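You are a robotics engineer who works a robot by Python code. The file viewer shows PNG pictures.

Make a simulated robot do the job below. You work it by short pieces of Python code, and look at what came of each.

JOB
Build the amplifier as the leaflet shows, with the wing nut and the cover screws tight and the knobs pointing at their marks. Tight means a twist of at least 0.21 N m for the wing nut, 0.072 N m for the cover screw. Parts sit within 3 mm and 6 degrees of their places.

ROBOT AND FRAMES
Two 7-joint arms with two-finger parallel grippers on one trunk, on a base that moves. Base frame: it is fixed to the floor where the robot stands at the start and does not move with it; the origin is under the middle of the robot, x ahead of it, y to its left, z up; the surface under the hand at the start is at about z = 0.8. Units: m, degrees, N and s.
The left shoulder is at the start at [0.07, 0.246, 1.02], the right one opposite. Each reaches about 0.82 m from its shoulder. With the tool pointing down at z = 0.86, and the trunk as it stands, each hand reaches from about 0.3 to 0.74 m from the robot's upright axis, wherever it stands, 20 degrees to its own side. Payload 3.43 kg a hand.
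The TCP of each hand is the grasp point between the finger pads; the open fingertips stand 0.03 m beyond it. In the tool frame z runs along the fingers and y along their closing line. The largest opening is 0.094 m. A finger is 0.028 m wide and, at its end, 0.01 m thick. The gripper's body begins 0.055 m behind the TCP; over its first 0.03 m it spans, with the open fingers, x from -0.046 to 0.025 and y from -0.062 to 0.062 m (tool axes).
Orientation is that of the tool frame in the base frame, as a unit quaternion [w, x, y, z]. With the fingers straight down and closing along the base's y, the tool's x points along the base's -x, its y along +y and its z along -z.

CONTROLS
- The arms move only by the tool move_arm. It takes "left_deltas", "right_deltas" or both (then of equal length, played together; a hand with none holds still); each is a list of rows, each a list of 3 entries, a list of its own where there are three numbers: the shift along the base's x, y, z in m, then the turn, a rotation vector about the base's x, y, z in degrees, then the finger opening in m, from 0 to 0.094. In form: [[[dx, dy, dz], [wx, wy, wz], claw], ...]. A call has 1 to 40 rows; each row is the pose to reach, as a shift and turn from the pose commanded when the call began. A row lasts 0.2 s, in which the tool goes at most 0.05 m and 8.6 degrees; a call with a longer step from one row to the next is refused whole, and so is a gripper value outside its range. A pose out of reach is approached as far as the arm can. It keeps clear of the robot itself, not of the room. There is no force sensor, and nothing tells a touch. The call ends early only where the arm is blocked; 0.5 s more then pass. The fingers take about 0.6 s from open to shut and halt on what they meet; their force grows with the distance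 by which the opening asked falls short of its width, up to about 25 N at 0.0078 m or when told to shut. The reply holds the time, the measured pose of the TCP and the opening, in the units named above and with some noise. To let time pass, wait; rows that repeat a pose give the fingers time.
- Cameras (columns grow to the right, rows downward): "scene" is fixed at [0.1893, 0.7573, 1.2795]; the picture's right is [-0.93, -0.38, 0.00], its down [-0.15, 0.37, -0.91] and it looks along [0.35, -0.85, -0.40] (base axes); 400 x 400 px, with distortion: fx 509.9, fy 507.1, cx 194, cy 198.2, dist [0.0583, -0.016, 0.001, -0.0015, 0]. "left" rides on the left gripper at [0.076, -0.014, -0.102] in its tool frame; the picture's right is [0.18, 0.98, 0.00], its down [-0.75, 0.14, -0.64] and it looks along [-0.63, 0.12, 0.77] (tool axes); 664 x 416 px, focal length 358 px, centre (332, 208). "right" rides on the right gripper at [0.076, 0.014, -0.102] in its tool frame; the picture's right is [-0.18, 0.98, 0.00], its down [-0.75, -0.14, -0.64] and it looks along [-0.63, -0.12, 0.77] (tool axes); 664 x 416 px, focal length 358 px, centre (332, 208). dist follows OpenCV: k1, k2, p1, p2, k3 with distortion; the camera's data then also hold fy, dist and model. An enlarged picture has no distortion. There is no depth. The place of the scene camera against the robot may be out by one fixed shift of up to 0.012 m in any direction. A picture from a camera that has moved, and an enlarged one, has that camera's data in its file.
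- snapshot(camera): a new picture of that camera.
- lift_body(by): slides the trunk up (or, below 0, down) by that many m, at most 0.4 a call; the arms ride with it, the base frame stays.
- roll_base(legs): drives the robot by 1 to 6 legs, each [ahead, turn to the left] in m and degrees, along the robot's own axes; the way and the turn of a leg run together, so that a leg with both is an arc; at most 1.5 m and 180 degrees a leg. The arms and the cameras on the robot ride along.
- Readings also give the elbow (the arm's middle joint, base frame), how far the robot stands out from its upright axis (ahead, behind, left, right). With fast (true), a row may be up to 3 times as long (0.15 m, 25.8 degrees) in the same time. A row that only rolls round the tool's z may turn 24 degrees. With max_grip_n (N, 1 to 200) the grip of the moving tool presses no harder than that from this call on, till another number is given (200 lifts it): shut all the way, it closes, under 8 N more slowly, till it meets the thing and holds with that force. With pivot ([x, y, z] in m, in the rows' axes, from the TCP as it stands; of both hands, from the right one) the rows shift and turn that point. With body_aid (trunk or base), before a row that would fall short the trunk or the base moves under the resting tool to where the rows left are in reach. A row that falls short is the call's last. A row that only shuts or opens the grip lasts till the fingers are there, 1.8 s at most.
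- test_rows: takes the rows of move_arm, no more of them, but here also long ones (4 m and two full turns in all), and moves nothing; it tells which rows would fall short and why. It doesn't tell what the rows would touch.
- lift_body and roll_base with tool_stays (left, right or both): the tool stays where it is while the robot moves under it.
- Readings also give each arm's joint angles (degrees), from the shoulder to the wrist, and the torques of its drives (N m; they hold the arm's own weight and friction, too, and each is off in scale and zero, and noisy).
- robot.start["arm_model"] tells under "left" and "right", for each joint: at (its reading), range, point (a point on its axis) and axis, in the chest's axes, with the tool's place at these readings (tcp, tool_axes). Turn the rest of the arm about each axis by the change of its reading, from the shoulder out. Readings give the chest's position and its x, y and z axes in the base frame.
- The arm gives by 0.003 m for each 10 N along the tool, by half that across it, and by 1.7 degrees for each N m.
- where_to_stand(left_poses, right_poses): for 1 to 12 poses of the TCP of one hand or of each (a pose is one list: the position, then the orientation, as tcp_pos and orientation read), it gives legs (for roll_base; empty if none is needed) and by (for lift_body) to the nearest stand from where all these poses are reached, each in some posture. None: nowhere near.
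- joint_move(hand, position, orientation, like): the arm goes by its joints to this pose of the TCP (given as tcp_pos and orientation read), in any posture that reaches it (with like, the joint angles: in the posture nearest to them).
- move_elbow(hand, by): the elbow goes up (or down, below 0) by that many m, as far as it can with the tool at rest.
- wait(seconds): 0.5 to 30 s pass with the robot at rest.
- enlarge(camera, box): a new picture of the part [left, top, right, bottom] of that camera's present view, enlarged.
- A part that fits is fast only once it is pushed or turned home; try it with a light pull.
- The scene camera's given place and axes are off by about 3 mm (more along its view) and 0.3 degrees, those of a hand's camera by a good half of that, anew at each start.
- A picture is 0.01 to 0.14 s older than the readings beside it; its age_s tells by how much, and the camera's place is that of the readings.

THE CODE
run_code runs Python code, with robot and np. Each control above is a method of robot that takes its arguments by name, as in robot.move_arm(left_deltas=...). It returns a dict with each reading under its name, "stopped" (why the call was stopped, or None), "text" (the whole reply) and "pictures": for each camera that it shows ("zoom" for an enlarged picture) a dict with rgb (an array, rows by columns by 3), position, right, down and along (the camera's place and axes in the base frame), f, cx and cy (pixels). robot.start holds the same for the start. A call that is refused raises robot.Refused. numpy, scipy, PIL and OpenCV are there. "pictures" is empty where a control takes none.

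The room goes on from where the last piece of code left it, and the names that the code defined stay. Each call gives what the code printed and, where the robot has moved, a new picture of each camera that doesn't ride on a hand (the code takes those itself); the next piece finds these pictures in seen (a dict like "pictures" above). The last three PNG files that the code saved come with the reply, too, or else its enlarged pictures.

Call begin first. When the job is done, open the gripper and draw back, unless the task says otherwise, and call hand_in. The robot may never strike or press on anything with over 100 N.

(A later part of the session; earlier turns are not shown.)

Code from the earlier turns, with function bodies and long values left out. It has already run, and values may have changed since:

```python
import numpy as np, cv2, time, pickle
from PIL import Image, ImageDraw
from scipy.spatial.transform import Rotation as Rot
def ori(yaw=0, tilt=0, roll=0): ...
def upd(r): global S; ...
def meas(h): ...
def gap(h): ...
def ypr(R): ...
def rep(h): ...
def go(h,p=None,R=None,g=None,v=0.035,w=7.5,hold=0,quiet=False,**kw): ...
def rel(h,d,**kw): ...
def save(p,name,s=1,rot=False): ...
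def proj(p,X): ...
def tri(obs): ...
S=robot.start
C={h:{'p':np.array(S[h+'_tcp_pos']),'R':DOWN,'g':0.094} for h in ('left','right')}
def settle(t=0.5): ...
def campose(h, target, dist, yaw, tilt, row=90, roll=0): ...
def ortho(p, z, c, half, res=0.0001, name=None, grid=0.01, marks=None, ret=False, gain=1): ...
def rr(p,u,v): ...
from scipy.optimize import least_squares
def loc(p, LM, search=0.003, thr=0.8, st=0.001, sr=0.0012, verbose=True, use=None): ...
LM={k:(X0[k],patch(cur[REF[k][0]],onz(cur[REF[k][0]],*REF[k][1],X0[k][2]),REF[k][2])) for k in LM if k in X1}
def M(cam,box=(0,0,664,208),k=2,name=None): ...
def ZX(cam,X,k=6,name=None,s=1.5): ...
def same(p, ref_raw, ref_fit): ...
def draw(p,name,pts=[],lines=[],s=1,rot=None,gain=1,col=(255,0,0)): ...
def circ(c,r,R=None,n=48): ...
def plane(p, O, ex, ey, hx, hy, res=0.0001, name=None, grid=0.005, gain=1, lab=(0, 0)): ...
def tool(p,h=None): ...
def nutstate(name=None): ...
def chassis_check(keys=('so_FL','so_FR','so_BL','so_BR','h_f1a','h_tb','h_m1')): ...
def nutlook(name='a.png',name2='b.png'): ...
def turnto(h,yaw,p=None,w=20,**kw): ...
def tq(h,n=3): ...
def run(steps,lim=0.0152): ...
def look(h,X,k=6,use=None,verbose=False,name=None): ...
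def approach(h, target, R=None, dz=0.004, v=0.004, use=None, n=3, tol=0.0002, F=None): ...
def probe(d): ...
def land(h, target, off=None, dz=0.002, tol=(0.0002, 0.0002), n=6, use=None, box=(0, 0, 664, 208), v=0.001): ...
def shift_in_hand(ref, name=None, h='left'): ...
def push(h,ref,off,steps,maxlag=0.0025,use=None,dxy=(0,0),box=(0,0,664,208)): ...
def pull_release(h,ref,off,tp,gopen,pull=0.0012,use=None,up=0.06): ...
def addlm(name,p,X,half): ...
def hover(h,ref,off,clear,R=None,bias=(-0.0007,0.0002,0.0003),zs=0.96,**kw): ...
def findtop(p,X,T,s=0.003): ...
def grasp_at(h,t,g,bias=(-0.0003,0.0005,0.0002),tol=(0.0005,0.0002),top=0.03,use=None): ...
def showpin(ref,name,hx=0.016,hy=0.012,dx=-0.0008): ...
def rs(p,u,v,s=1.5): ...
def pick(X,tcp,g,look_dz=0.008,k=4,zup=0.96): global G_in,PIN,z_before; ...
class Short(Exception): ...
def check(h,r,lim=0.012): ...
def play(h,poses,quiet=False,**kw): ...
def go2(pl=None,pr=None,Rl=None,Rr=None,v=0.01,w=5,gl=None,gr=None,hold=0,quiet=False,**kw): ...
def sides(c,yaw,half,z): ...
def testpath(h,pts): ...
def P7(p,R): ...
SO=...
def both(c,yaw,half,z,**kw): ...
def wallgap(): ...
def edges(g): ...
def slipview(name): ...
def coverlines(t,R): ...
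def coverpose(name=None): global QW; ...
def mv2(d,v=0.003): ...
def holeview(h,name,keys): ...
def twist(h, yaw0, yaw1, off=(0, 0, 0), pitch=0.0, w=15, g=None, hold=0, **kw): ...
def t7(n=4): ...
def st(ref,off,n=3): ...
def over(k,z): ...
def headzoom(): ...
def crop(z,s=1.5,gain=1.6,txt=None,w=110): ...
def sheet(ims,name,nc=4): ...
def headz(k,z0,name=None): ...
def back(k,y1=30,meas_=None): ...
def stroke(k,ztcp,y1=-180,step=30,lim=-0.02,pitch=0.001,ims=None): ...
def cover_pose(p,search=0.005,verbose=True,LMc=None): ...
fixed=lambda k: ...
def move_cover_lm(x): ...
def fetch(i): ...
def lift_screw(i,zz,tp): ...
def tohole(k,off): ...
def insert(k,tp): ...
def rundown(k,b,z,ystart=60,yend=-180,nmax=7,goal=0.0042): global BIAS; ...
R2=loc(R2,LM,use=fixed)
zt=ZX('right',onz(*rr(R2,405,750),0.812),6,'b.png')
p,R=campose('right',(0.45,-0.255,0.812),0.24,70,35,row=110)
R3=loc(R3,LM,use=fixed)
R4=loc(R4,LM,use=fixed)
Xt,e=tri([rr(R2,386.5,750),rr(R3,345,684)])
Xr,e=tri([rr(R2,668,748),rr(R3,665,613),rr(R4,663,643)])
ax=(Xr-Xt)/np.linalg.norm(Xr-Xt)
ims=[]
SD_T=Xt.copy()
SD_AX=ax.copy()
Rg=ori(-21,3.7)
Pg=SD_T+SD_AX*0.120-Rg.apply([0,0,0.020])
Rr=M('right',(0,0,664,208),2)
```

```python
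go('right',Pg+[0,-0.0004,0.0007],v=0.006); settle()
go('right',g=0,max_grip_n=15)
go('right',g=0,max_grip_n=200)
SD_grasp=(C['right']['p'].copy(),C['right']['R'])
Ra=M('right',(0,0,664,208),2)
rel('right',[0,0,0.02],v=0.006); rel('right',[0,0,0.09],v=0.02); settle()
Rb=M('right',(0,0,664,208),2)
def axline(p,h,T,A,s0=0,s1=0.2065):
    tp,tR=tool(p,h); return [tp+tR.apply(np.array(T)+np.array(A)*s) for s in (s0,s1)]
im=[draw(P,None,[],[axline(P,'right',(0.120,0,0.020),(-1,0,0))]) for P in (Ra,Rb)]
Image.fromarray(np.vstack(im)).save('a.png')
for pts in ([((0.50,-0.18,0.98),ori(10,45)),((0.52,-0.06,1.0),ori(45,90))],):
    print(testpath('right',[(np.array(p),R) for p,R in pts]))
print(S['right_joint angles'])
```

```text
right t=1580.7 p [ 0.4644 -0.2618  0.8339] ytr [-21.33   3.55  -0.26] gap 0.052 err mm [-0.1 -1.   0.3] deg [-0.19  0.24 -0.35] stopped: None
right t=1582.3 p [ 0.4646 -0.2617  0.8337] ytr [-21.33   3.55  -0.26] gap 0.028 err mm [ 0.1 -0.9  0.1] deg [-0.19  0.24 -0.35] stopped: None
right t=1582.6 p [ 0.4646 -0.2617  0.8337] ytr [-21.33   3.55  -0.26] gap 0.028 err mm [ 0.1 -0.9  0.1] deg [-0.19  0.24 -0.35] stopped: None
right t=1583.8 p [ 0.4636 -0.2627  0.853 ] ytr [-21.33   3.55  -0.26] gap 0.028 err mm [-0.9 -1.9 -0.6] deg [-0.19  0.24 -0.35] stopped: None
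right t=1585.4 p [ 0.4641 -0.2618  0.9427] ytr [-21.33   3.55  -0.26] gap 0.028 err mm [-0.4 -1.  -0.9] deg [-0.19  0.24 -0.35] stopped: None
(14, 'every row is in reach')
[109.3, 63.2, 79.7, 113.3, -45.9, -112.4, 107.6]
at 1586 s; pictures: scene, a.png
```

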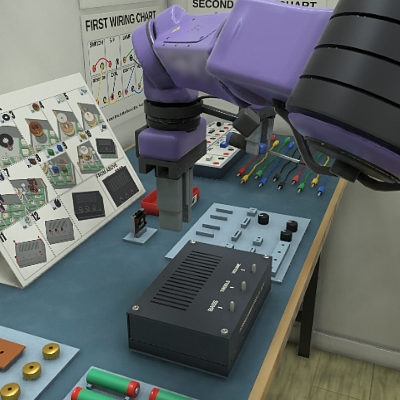

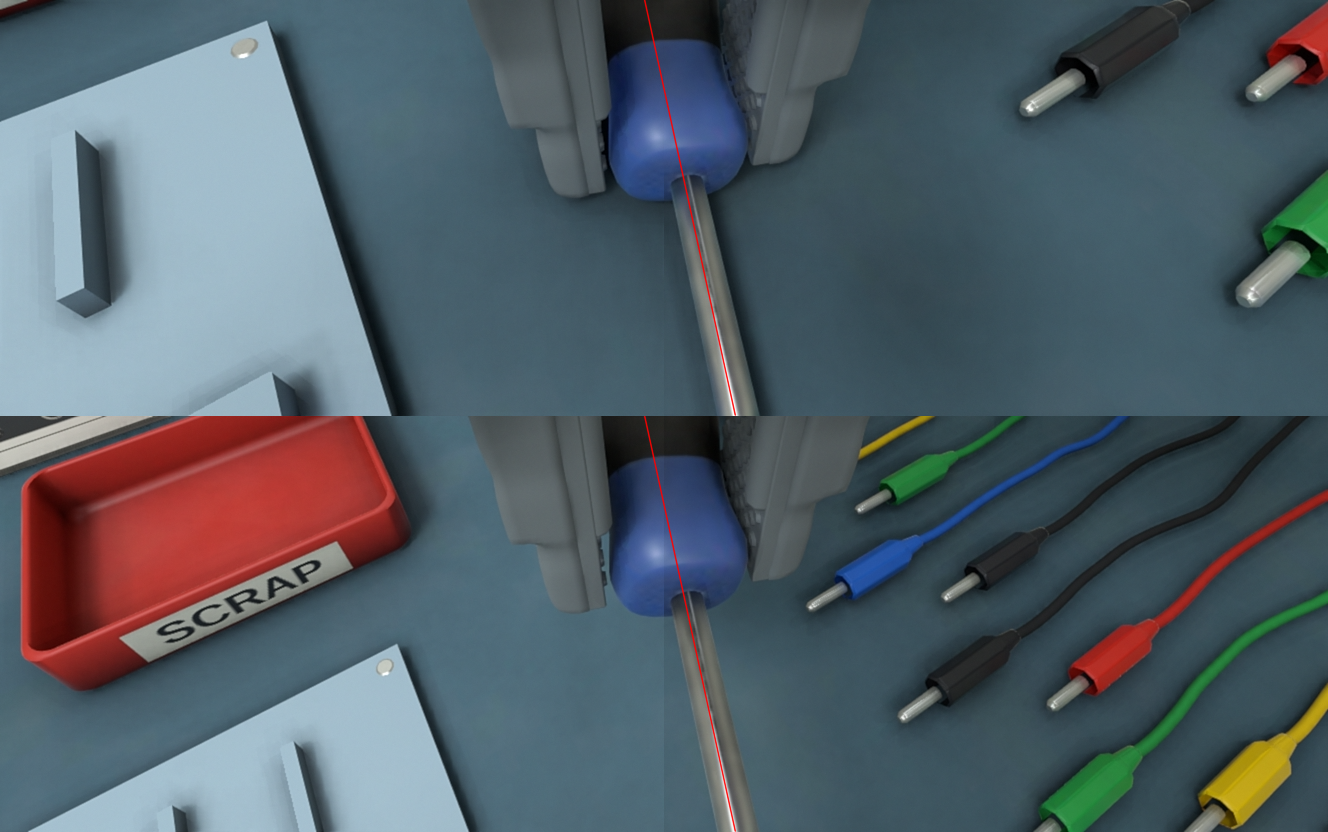

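```python
z0=S['chest position'][2]
r=upd(robot.lift_body(by=0.15)); print(r['stopped'],S['chest position'])
for h in C: C[h]['p']=C[h]['p']+[0,0,S['chest position'][2]-z0]; rep(h)
pts=[((0.50,-0.18,1.06),ori(10,45)),((0.52,-0.06,1.03),ori(45,90))]
print(testpath('right',[(np.array(p),R) for p,R in pts]))
print(testpath('left',[(np.array([0.50,0.0,1.19]),ori(0)),(np.array([0.52,-0.05,1.17]),ori(0)),(np.array([0.535,-0.046,1.098]),ori(0))]))
```

```text
None [-0.0055, -0.0016, 1.2141]
left t=1588.3 p [0.4388 0.2221 1.1469] ytr [-0.11  0.11 -0.11] gap 0.0177 err mm [-1.2  2.1 -5.4] deg [-0.11 -0.11 -0.11] stopped: None
right t=1588.3 p [ 0.465  -0.2612  1.0916] ytr [-21.33   3.42  -0.17] gap 0.028 err mm [ 0.5 -0.4 -4.3] deg [-0.06  0.33 -0.34] stopped: None
(14, 'every row is in reach')
(9, 'every row is in reach')
at 1588 s; pictures: scene
```

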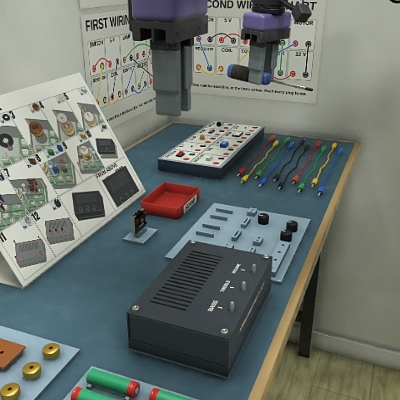

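```python
settle()
for h in C:
    C[h]['p'][2]=np.mean([upd(robot.wait(seconds=0.5))[h+'_tcp_pos'][2] for i in range(2)])+0.0005
for p,R in pts: go('right',p,R,v=0.025,w=6)
print(S['right_joint angles'],S['right_elbow'],S['chest position'])
settle()
Rc=M('right',(0,0,664,208),2)
draw(Rc,'a.png',[],[axline(Rc,'right',(0.120,0,0.020),(-1,0,0))])
tp,tR=meas('right'); L=[tp+tR.apply([0.120-s,0,0.02]) for s in (0,0.2065)]; print(L)
z=ZX('scene',np.mean(L,0),3); draw(z,'b.png',[],[L],s=2)
```

```text
right t=1593.2 p [ 0.4993 -0.1804  1.0596] ytr [ 9.81 44.97  0.28] gap 0.0279 err mm [-0.7 -0.4 -0.4] deg [0.19 0.07 0.01] stopped: None
right t=1596.1 p [ 0.5186 -0.0597  1.0299] ytr [-157.55   89.92 -157.55] gap 0.0279 err mm [-1.4  0.3 -0.1] deg [ 0.03 -0.07 -0.1 ] stopped: None
[16.7, 44.1, 138.4, 118.4, -165.0, -9.8, 33.7] [0.1538, -0.4344, 1.0088] [-0.0051, -0.0027, 1.2139]
[array([ 0.5327, -0.0454,  0.9097]), array([ 0.5327, -0.0454,  1.1162])]
at 1597 s; pictures: scene, a.png, b.png
```

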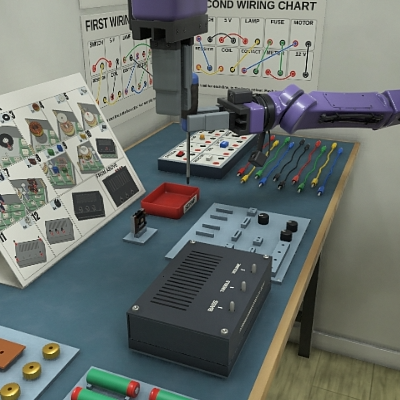

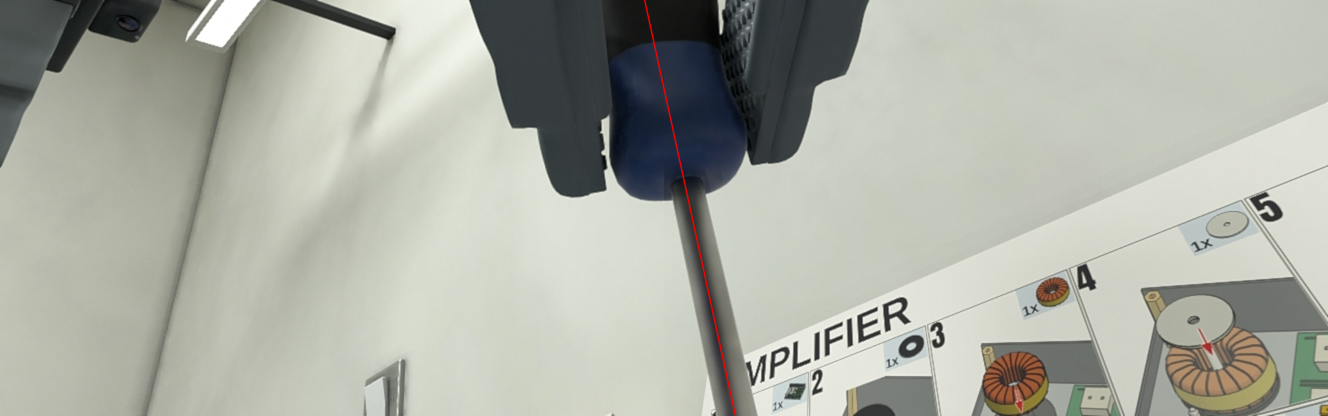

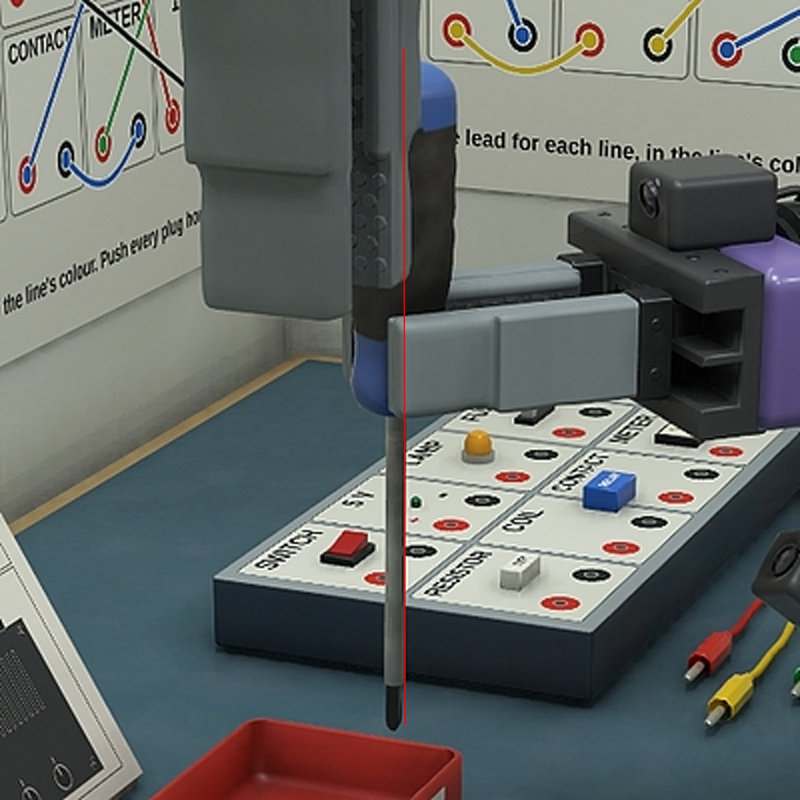

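```python
Dc=np.array([0.5327,-0.0454])
go('left',(0.46,0.15,1.19),g=0.07)
VS=[]
for yaw,name in((-30,'a.png'),(-120,'b.png')):
    d=np.array([np.cos(np.radians(yaw)),np.sin(np.radians(yaw))])
    go('left',np.r_[Dc-d*0.055,1.185],ori(yaw),v=0.025); settle(1.0)
    P=M('left',(166,0,498,312),4); VS.append(P)
    draw(P,name,[],[L],s=0.7)
C['left']['yaw']=-120
```

```text
left t=1597.7 p [0.4587 0.151  1.1893] ytr [-0.23 -0.11 -0.23] gap 0.0705 err mm [-1.3  1.  -0.7] deg [-0.23  0.11 -0.23] stopped: None
left t=1599.7 p [ 0.4838 -0.0157  1.1855] ytr [-29.91   0.14  -0.08] gap 0.0705 err mm [-1.3  2.2  0.5] deg [-0.14 -0.08  0.09] stopped: None
left t=1603.9 p [0.559  0.003  1.1847] ytr [-120.25   -0.26    0.01] gap 0.0705 err mm [-1.2  0.8 -0.3] deg [ 0.21 -0.14 -0.25] stopped: None
at 1605 s; pictures: scene, a.png, b.png
```

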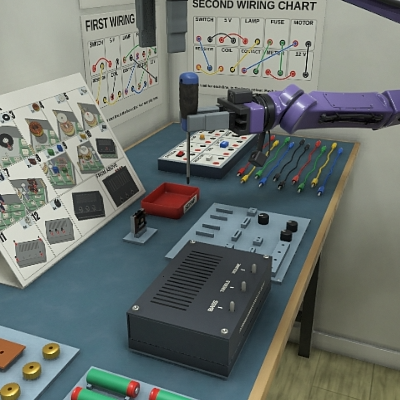

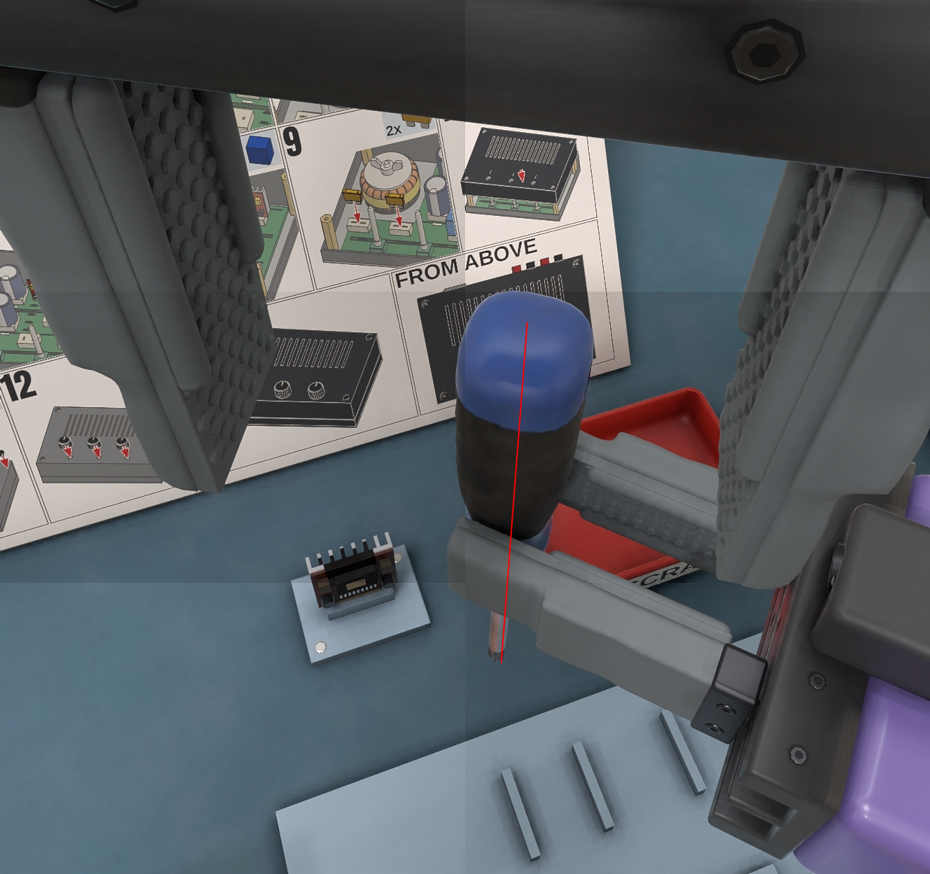

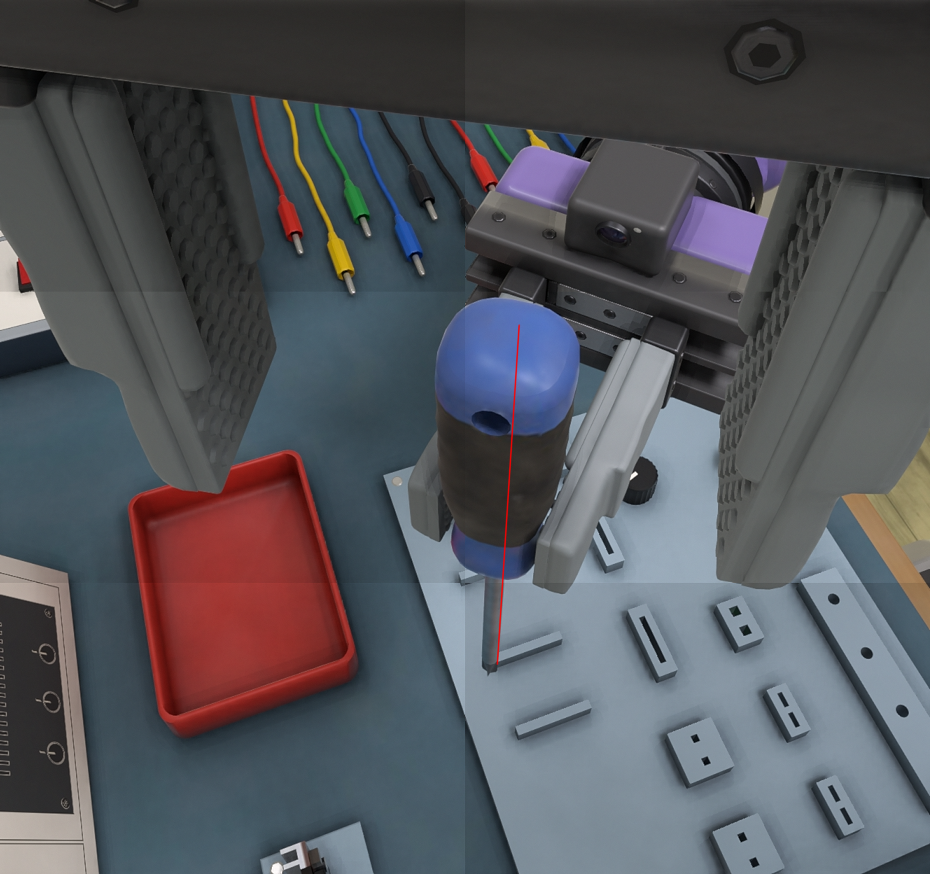

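```python
ims=[]
for P in VS:
    Om=np.r_[Dc,1.01]; v=Om-P['position']; v[2]=0; v/=np.linalg.norm(v); ex=np.array([v[1],-v[0],0]); print(ex)
    ims.append(plane(P,Om,ex,(0,0,1),0.03,0.125,0.00025,grid=0.01,lab=(0,1010),gain=1.5))
Image.fromarray(np.hstack(ims)).save('a.png')
Xtip,e=tri([rr(VS[0],495/0.7,661/0.7),rr(VS[1],489/0.7,674/0.7)]); print(Xtip,e)
```

```text
[-0.4214 -0.9069  0.    ]
[-0.9121  0.4099  0.    ]
[ 0.5359 -0.0445  0.9039] [0.2206 0.2206]
at 1605 s; pictures: a.png
```

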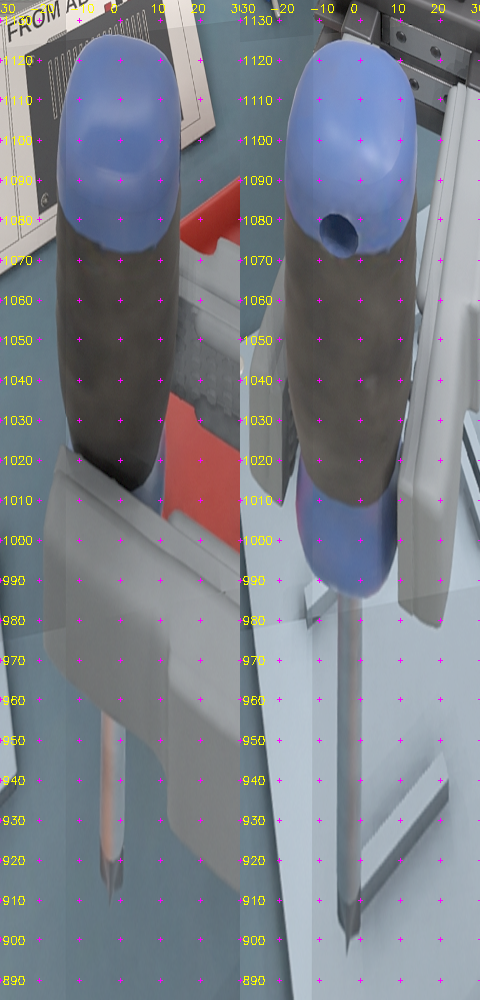

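```python
Ht=np.array([0.5348,-0.0461,1.088]); bl=np.array([-0.0012,0.0012,0])
go('left',np.r_[Ht[:2]-bl[:2],1.17],ori(-45),g=0.056,v=0.02); C['left']['yaw']=-45
go('left',np.r_[Ht[:2]-bl[:2],1.125],v=0.012); settle()
P=M('left',(166,0,498,312),4); L2=[(0.5364,-0.0446,0.906),(0.5347,-0.0462,1.113)]
draw(P,'a.png',[],[L2],s=0.7)
z=ZX('scene',(0.535,-0.046,1.09),4); draw(z,'b.png',s=2)
```

```text
left t=1607.5 p [ 0.5344 -0.045   1.1687] ytr [-45.18  -0.04   0.11] gap 0.0563 err mm [-1.6  2.3 -1.3] deg [ 0.11 -0.04 -0.18] stopped: None
left t=1608.8 p [ 0.5336 -0.0465  1.1249] ytr [-45.18  -0.04   0.11] gap 0.0563 err mm [-2.4  0.8 -0.1] deg [ 0.11 -0.04 -0.18] stopped: None
at 1609 s; pictures: scene, a.png, b.png
```

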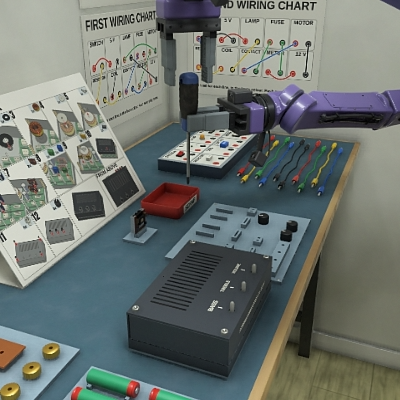

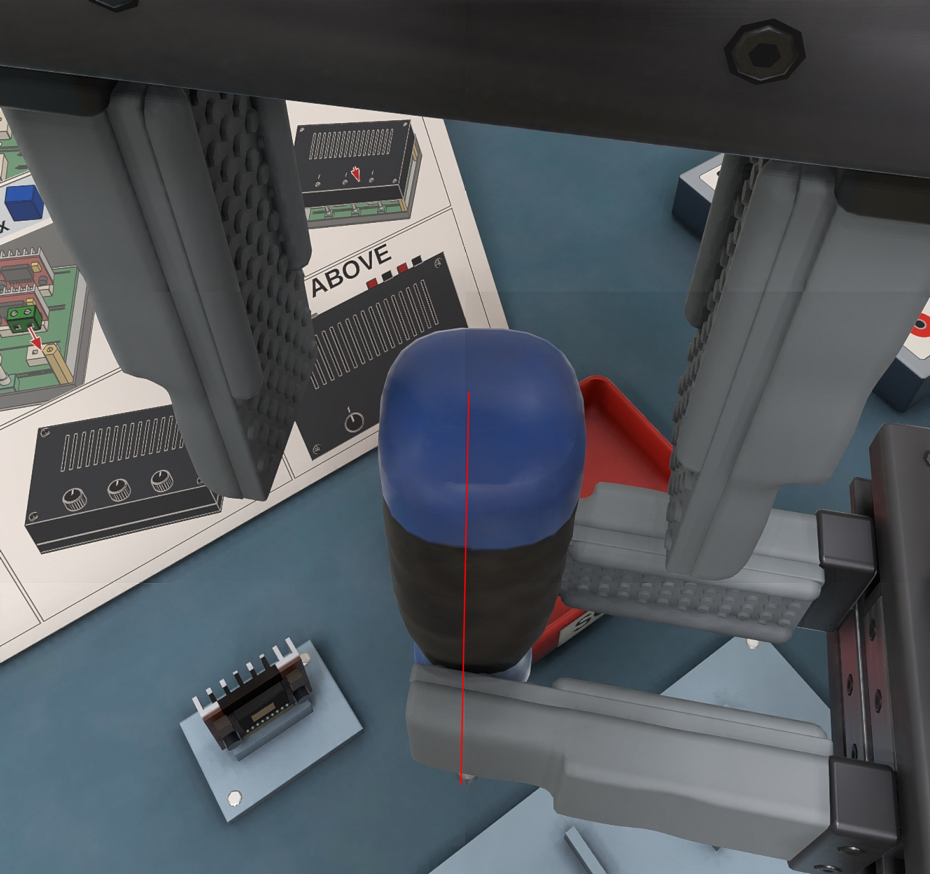

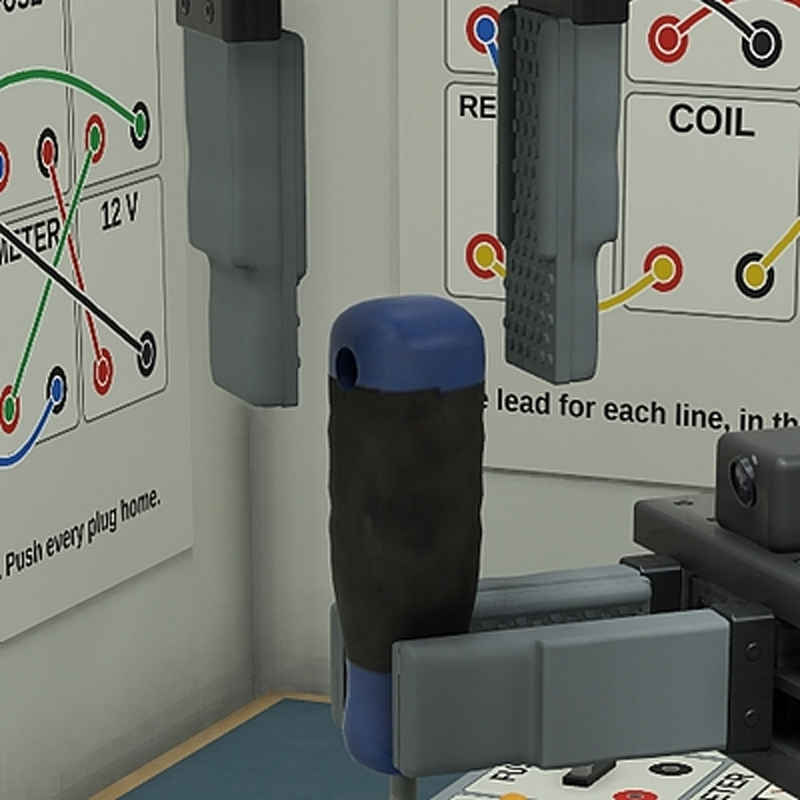

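```python
rel('left',[0,0,1.088-1.125],v=0.008); settle()
P=M('left',(166,0,498,312),4)
tp,tR=tool(P,'left'); print(tp,ypr(tR))
im=plane(P,tp+tR.apply([0,0,0.02]),tR.apply([0,-1,0]),tR.apply([0,0,-1]),0.04,0.06,0.00015,grid=0.005,gain=1.6)
Image.fromarray(im).save('a.png')
z=ZX('scene',(0.535,-0.046,1.09),4); draw(z,'b.png',s=2)
```

```text
left t=1610.8 p [ 0.5349 -0.0466  1.0879] ytr [-45.28  -0.04   0.11] gap 0.0563 err mm [-1.1  0.7 -0.1] deg [ 0.11 -0.04 -0.28] stopped: None
[ 0.5356 -0.0472  1.0878] [-45.1893   0.097    0.1174]
at 1611 s; pictures: scene, a.png, b.png
```

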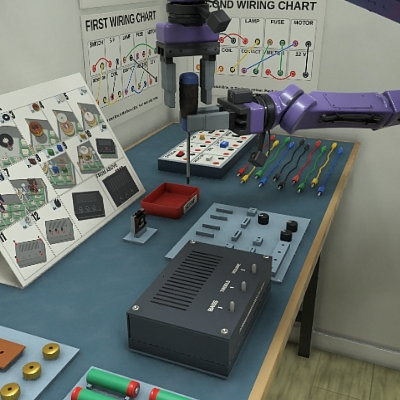

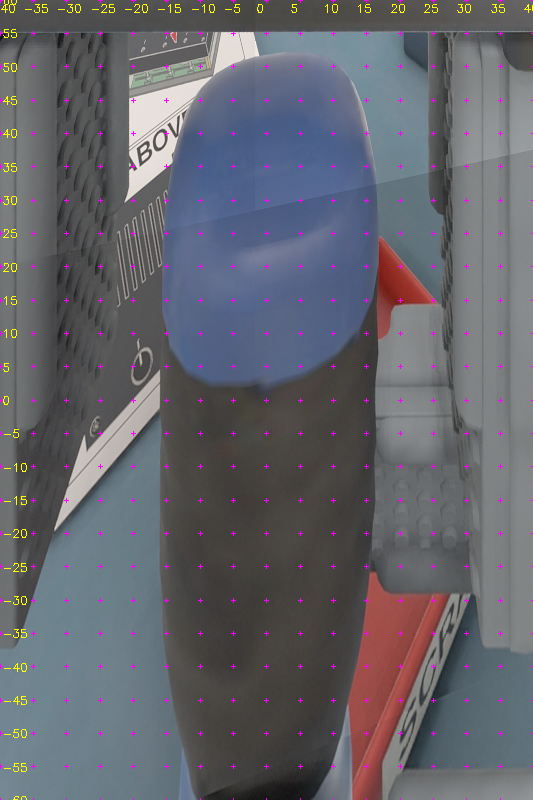

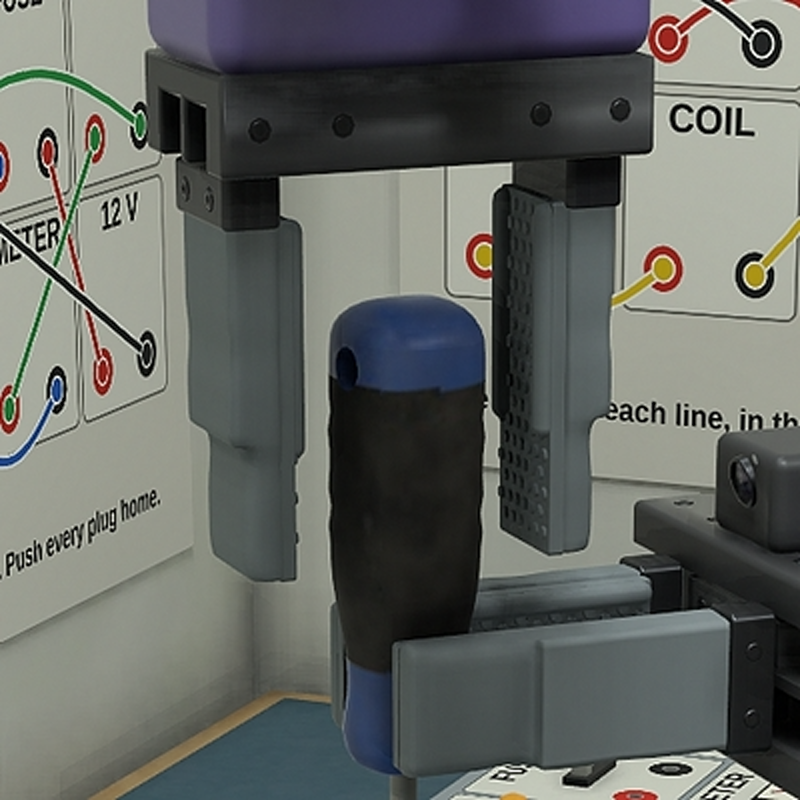

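```python
go('left',g=0,max_grip_n=200); settle()
print(gap('left'),gap('right'))
assert 0.026<gap('left')<0.034
HAND=dict(l=(C['left']['p'].copy(),C['left']['R']),r=(C['right']['p'].copy(),C['right']['R']),lm=meas('left'),rm=meas('right'))
go('right',g=0.056); settle()
d=C['right']['R'].apply([0,0,-1.])
print(testpath('right',[(C['right']['p']+d*0.07,C['right']['R'])]))
print(testpath('left',[(C['left']['p']-d*0.06,C['left']['R'])]))
P=M('left',(166,0,498,312),4); save(P,'a.png',0.7,True)
z=ZX('scene',(0.535,-0.046,1.03),2.5); draw(z,'b.png',s=2)
```

```text
left t=1612.3 p [ 0.5347 -0.047   1.0881] ytr [-45.18  -0.04   0.11] gap 0.0307 err mm [-1.3  0.3  0.1] deg [ 0.11 -0.04 -0.18] stopped: None
0.0307 0.0276
right t=1613.4 p [ 0.5188 -0.0597  1.0297] ytr [-22.51  89.89  67.49] gap 0.0556 err mm [-1.2  0.3 -0.3] deg [ 0.04  0.11 -0.03] stopped: None
(2, 'right hand would fall short: row 2 (row 2: joint 3, 5 at its end (1 is at the shoulder); short by 0.019 m and 0.0 degrees; another posture of the arm reaches the last pose; with body_aid the robot looks for a place from which the rows are in reach)')
(2, 'every row is in reach')
at 1614 s; pictures: scene, a.png, b.png
```

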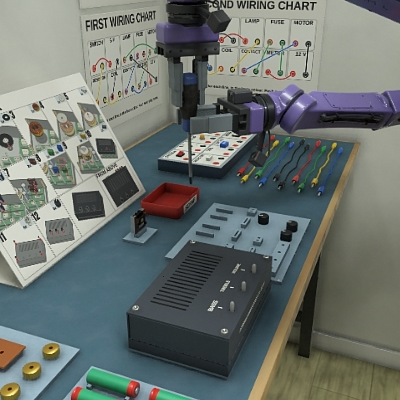

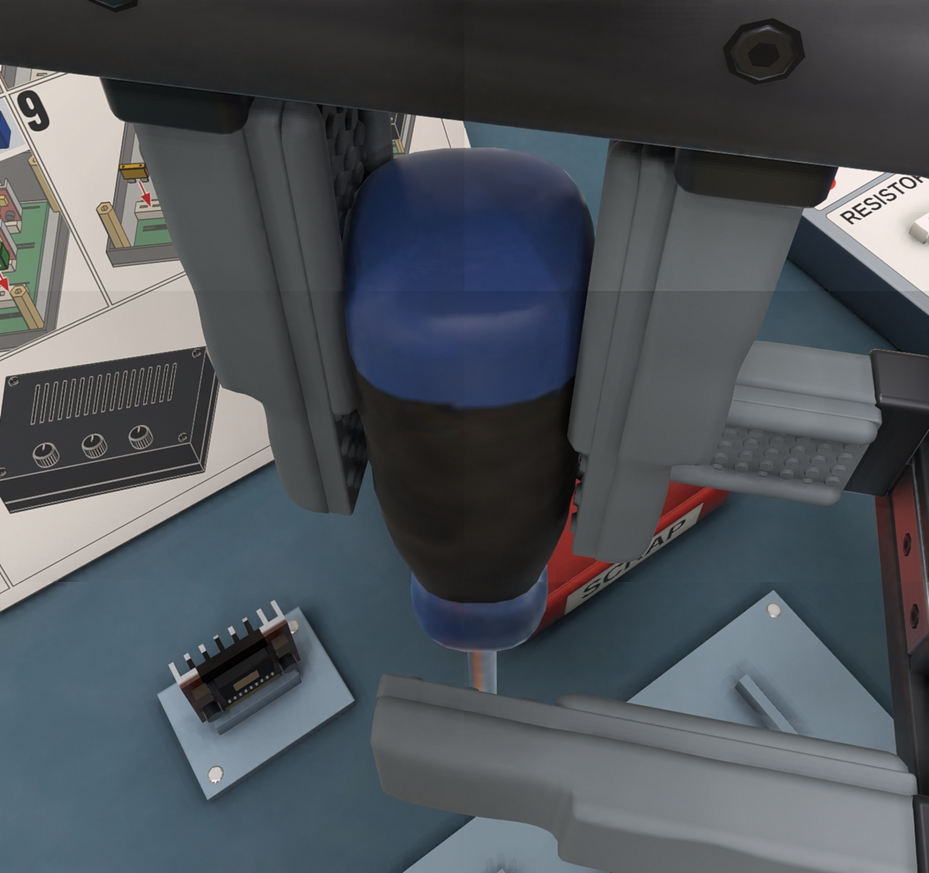

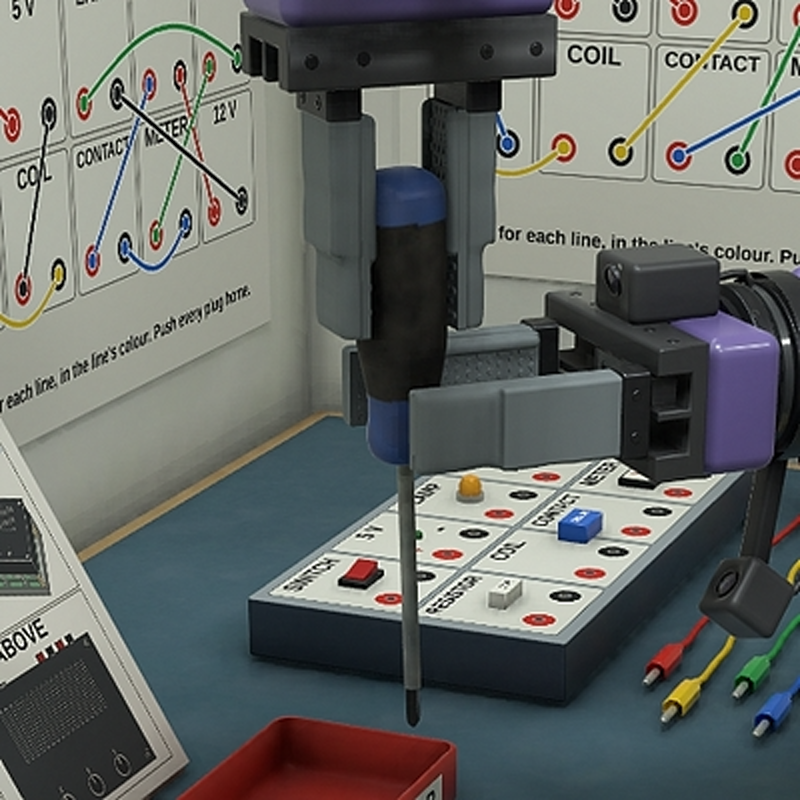

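```python
rel('left',-d*0.045,v=0.012)
go('left',(0.50,0.08,1.10),v=0.025)
go('left',(0.44,0.19,1.10),v=0.025)
CAL=[];ims=[]
y=-45
for y1 in (45,-45,-135,-225):
    twist('left',y,y1,w=15); y=y1; settle(1.0)
    tp,tR=meas('left'); Tg=tp+tR.apply([0,0,0.18])
    zs=ZX('scene',Tg,6); zs2=ZX('scene',tp+tR.apply([0,0,0.085]),6); zl=ZX('left',Tg,6); tp2,tR2=tool(zl,'left')
    CAL.append((tp,tR,zs,zs2,zl))
    u,v=proj(zs,Tg); print(y,np.round([u,v],1),tp,ypr(tR),S['left_joint angles'])
    ims.append(cv2.resize(zs['rgb'][100:300,140:260],None,fx=2.5,fy=2.5,interpolation=cv2.INTER_CUBIC))
sheet(ims,'a.png')
draw(zl,'b.png',[tp2+tR2.apply([0,0,0.18])],s=1.5,gain=1.4)
```

```text
left t=1615.2 p [ 0.5674 -0.0148  1.0877] ytr [-45.18  -0.     0.  ] gap 0.0307 err mm [-0.4  0.7 -0.3] deg [ 0.    0.   -0.18] stopped: None
left t=1616.8 p [0.4987 0.0812 1.0994] ytr [-45.03  -0.     0.  ] gap 0.0307 err mm [-1.3  1.2 -0.6] deg [ 0.    0.   -0.03] stopped: None
left t=1618.5 p [0.4389 0.1906 1.1001] ytr [-45.03   0.11   0.04] gap 0.0307 err mm [-1.1  0.6  0.1] deg [-0.04 -0.11 -0.03] stopped: None
45 [202.6 201.3] [0.4397 0.1917 1.1014] [44.7729 -0.2118  0.0873] [141.3, 43.7, 44.7, 115.0, -34.2, -86.4, 121.7]
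-45 [201.5 203.2] [0.4394 0.1919 1.1012] [-44.7728  -0.1059  -0.0436] [125.4, 51.6, 63.2, 115.1, -38.8, -100.3, 43.1]
-135 [205.1 204.6] [0.4392 0.1905 1.1004] [-134.9717    0.0181   -0.2555] [112.2, 54.3, 78.2, 115.0, -40.0, -110.4, -39.9]
-225 [202.  204.6] [0.4392 0.1908 1.1003] [135.0777   0.0438  -0.1059] [96.5, 55.0, 95.6, 115.2, -40.1, -121.7, -122.2]
at 1630 s; pictures: scene, a.png, b.png
```

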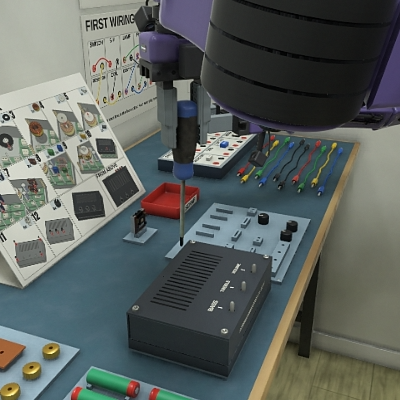

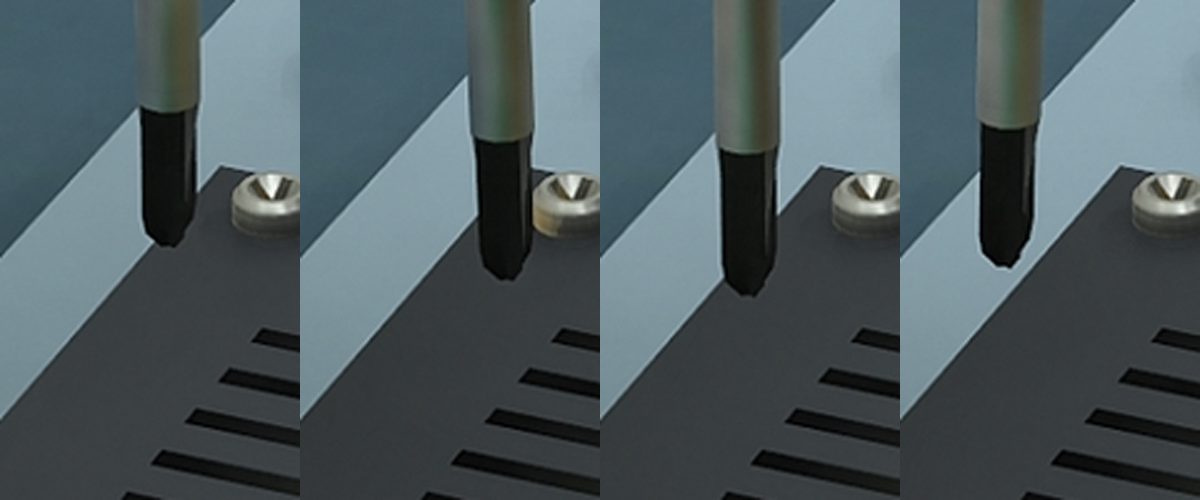

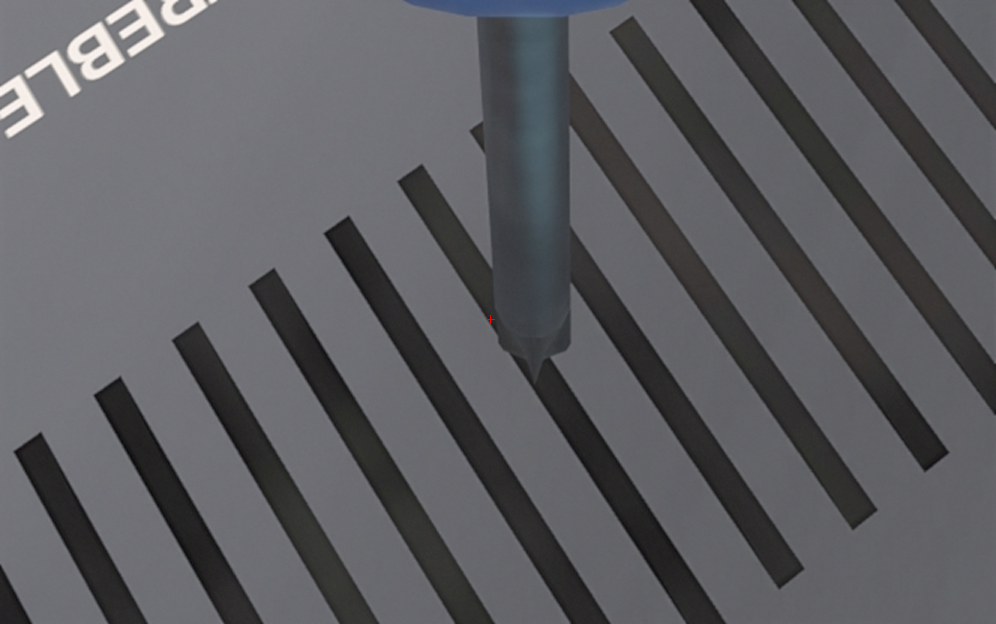

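```python
tips=[(206.8,198.4),(222,212),(199.6,218),(182.4,206.8)]
def f(x):
    r=[]
    for (tp,tR,zs,zs2,zl),uv in zip(CAL,tips): r+=list(proj(zs,tp+tR.apply(x[:3]))+x[3:5]-uv)
    r+=[x[3]/30,x[4]/10]
    return np.array(r)
s=least_squares(f,[0,0,0.18,0,0],x_scale=[1e-3]*3+[1,1]); print(s.x*[1e3,1e3,1e3,1,1],np.round(s.fun,1))
DT=s.x[:3]
# shaft centre at the root, from the second zoom
for (tp,tR,zs,zs2,zl) in CAL:
    u,v=proj(zs2,tp+tR.apply([0,0,0.085])); print(np.round([u,v],1))
sheet([cv2.resize(c[3]['rgb'][100:300,140:260],None,fx=2.5,fy=2.5,interpolation=cv2.INTER_CUBIC) for c in CAL],'a.png')
zl=CAL[-1][4]; tp2,tR2=tool(zl,'left')
draw(zl,'b.png',[tp2+tR2.apply(DT),tp2+tR2.apply(DT-[0,0,0.004])],[[tp2+tR2.apply(DT),tp2+tR2.apply([0,0,0.0])]],s=1.5,gain=1.4)
```

```text
[  2.7648  -3.7345 180.9832  -0.1572   1.6514] [ 1.  -1.3 -1.3 -1.   0.1  1.6  0.2  0.7 -0.   0.2]
[204.4 205.3]
[204.3 201. ]
[202.  202.6]
[200.2 203.1]
at 1630 s; pictures: a.png, b.png
```

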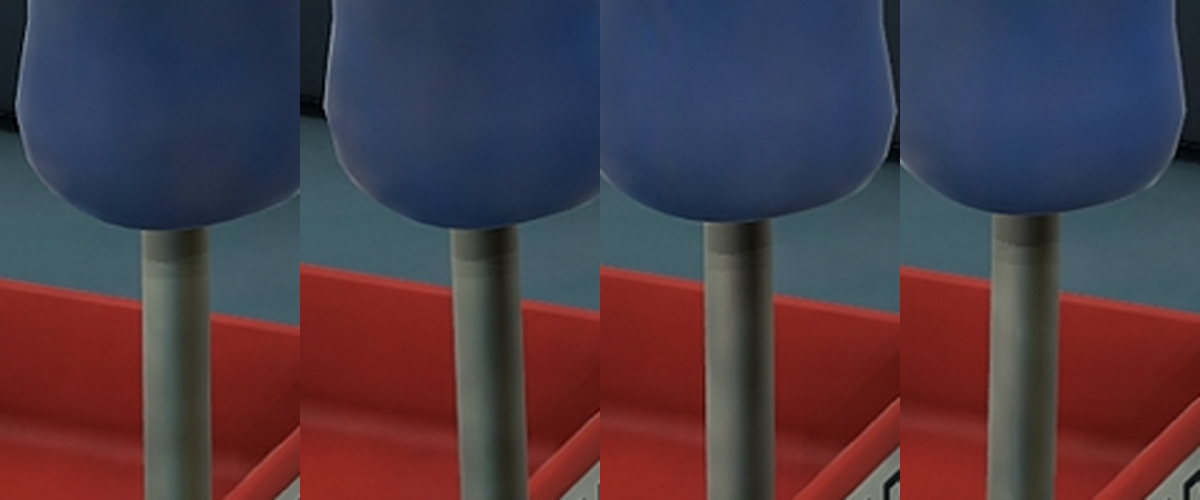

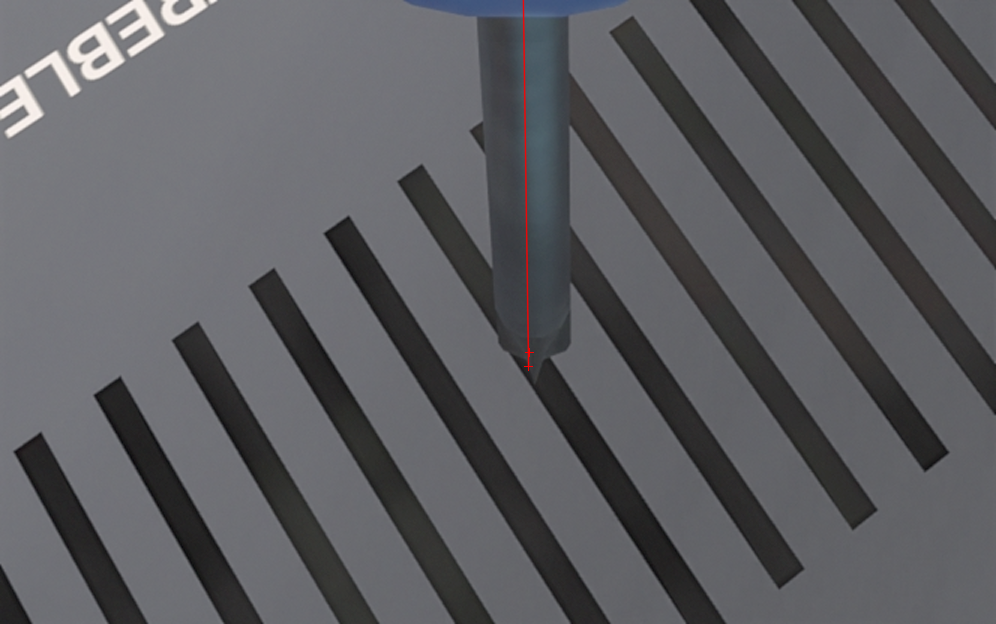

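```python
DT=np.array([0.0025,-0.0042,0.181]); DA=np.array([0.71,-2.5,96.]); DA/=np.linalg.norm(DA)
RC=Rot.align_vectors([[0,0,1]],[DA])[0]
def dR(y): return ori(y)*RC
print(dR(0).apply(DA))
def dtip(): return C['left']['p']+C['left']['R'].apply(DT)
def dgo(T=None,y=None,v=0.02,w=7.5,hold=0):
    T0=dtip(); y0=C['left']['yaw']; T=T0 if T is None else np.array(T,float); y=y0 if y is None else y
    n=int(max(1,np.ceil(np.linalg.norm(T-T0)/v-1e-6),np.ceil(abs(y-y0)/w-1e-6))); ps=[]
    for k in range(1,n+1):
        R=dR(y0+(y-y0)*k/n); ps.append((T0+(T-T0)*k/n-R.apply(DT),R,0.0))
    r=play('left',ps+[ps[-1]]*hold,quiet=True); C['left']['yaw']=y; return r
twist('left',-225,-110,w=20); twist('left',-110,-21,w=20)
go('left',R=dR(-21),quiet=True)
HT={k:np.r_[v[:2],0.8688] for k,v in SO.items()}
bl=np.array([-0.0012,0.0011,0.0])
dgo(HT['FR']+[0,0,0.04]-bl); dgo(HT['FR']+[0,0,0.012]-bl,v=0.008); settle()
def dlook(k,name='a.png',name2='b.png'):
    q,zz,tp,tR=look('left',HT[k],6); X=tp+tR.apply(DT)
    print('n',q.get('nlm'),'tip-head mm',np.round((X-HT[k])*1000,2),'true-cmd',np.round((X-dtip())*1000,2),'lean',np.round(np.degrees(tR.apply(DA)[:2]),2))
    im=draw(zz,None,[X],[circ(HT[k],0.0029)],s=3,gain=1.4); u,v=proj(zz,HT[k])*3; H,W=im.shape[:2]; u=int(W-u); v=int(H-v)
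    a=np.pad(im,((300,300),(300,300),(0,0)))[v:v+600,u:u+600]
    zs=ZX('scene',HT[k]+[0,0,0.004],6); b=cv2.resize(zs['rgb'][100:300,100:300],None,fx=3,fy=3,interpolation=cv2.INTER_CUBIC)
    im=np.hstack([a,b])
    if name: Image.fromarray(im).save(name)
    return X,im,q
X,im,q=dlook('FR'); save(q,'b.png',1,True); print(S['left_joint angles'])
```

```text
[ 0.  0. -1.]
n 35 tip-head mm [ 0.14  0.44 12.65] true-cmd [-1.06  1.54  0.65] lean [ 0.21 -0.19]
[129.4, 35.2, 61.3, 128.4, -43.7, -82.7, 83.4]
at 1638 s; pictures: scene, a.png, b.png
```

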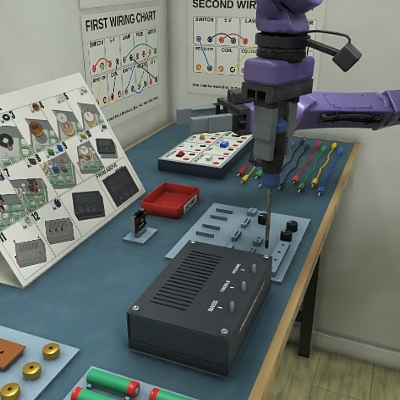

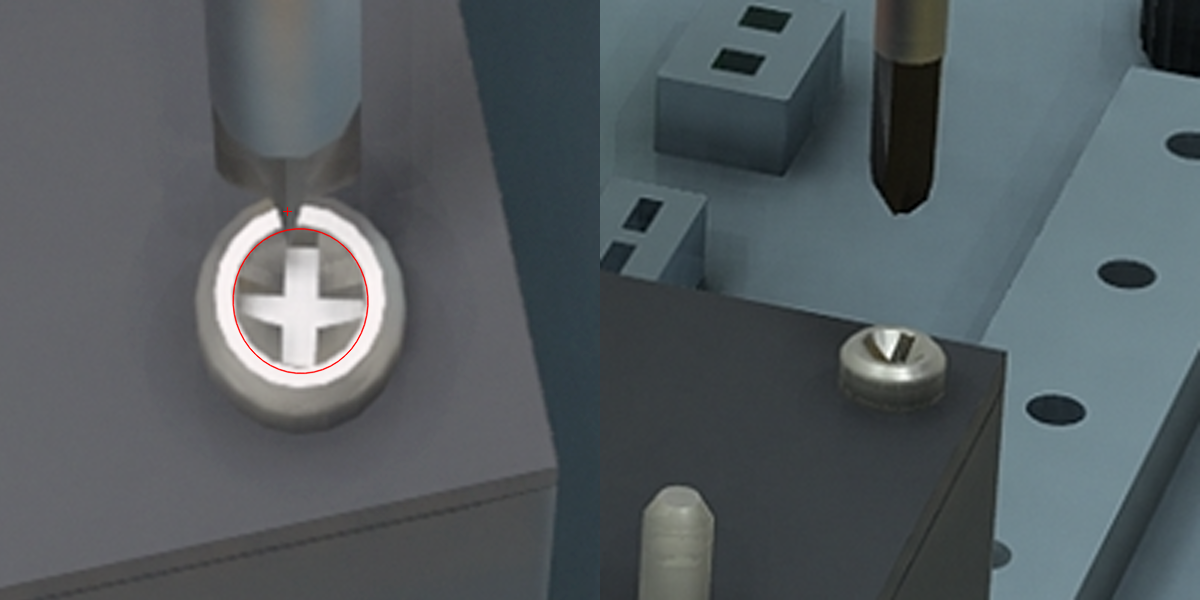

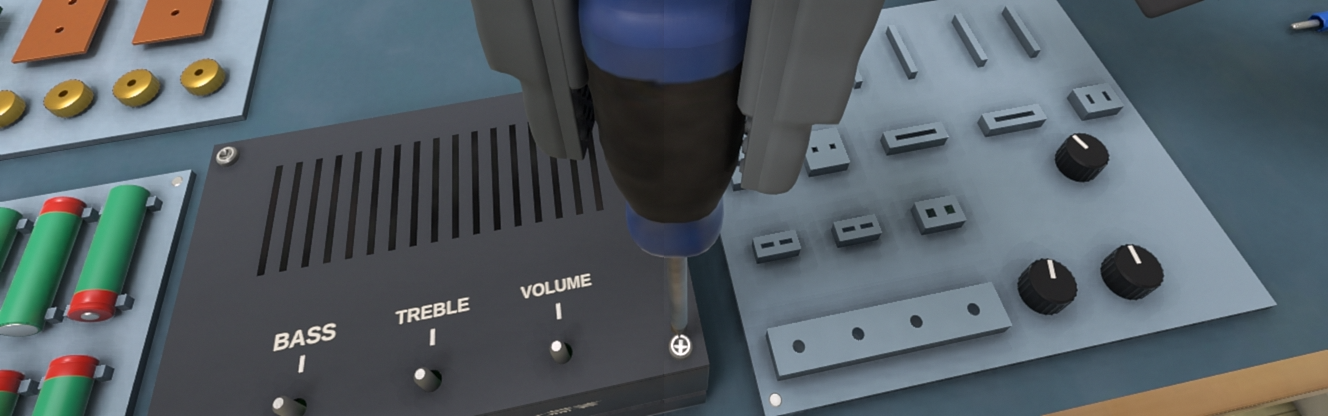

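```python
bl=np.array([-0.0011,0.0015,0.0006])
dgo(HT['FR']+[0,0,0.002]-bl,v=0.003); settle()
X,im0,q=dlook('FR',None); ims=[im0]
for i in range(7):
    dgo(dtip()-[0,0,0.0015],v=0.001); settle()
    X,im,q=dlook('FR',None); lag=(X-dtip())[2]
    print('   tq',S['left_joint torques'])
    if lag>0.0028: break
ims.append(im); sheet(ims,'a.png',1)
```

```text
n 35 tip-head mm [-0.14 -0.04  1.74] true-cmd [-1.24  1.46  0.34] lean [ 0.21 -0.19]
n 35 tip-head mm [ 0.05 -0.08  0.34] true-cmd [-1.05  1.42  0.44] lean [ 0.24 -0.2 ]
   tq [11.25, 1.44, 6.68, -1.84, -0.01, -0.32, 0.06]
n 35 tip-head mm [ 0.24 -0.17 -1.58] true-cmd [-0.86  1.33  0.02] lean [ 0.22 -0.21]
   tq [11.57, 1.92, 6.75, -1.78, -0.04, -0.33, 0.04]
n 35 tip-head mm [-0.1   0.3  -2.82] true-cmd [-1.2   1.8   0.28] lean [ 0.22 -0.32]
   tq [10.89, 1.62, 6.53, -1.88, -0.07, -0.4, 0.02]
n 35 tip-head mm [-0.15  0.21 -3.87] true-cmd [-1.25  1.71  0.73] lean [ 0.25 -0.19]
   tq [10.66, 1.78, 6.45, -1.74, -0.01, -0.31, 0.05]
n 35 tip-head mm [-0.16  0.2  -3.86] true-cmd [-1.26  1.7   2.24] lean [ 0.25 -0.13]
   tq [9.56, 0.91, 5.03, -1.01, -0.07, -0.19, 0.05]
n 35 tip-head mm [-0.13  0.19 -3.87] true-cmd [-1.23  1.69  3.73] lean [ 0.26 -0.08]
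   tq [8.91, 0.58, 4.23, -0.8, -0.1, -0.06, 0.05]
at 1646 s; pictures: scene, a.png
```

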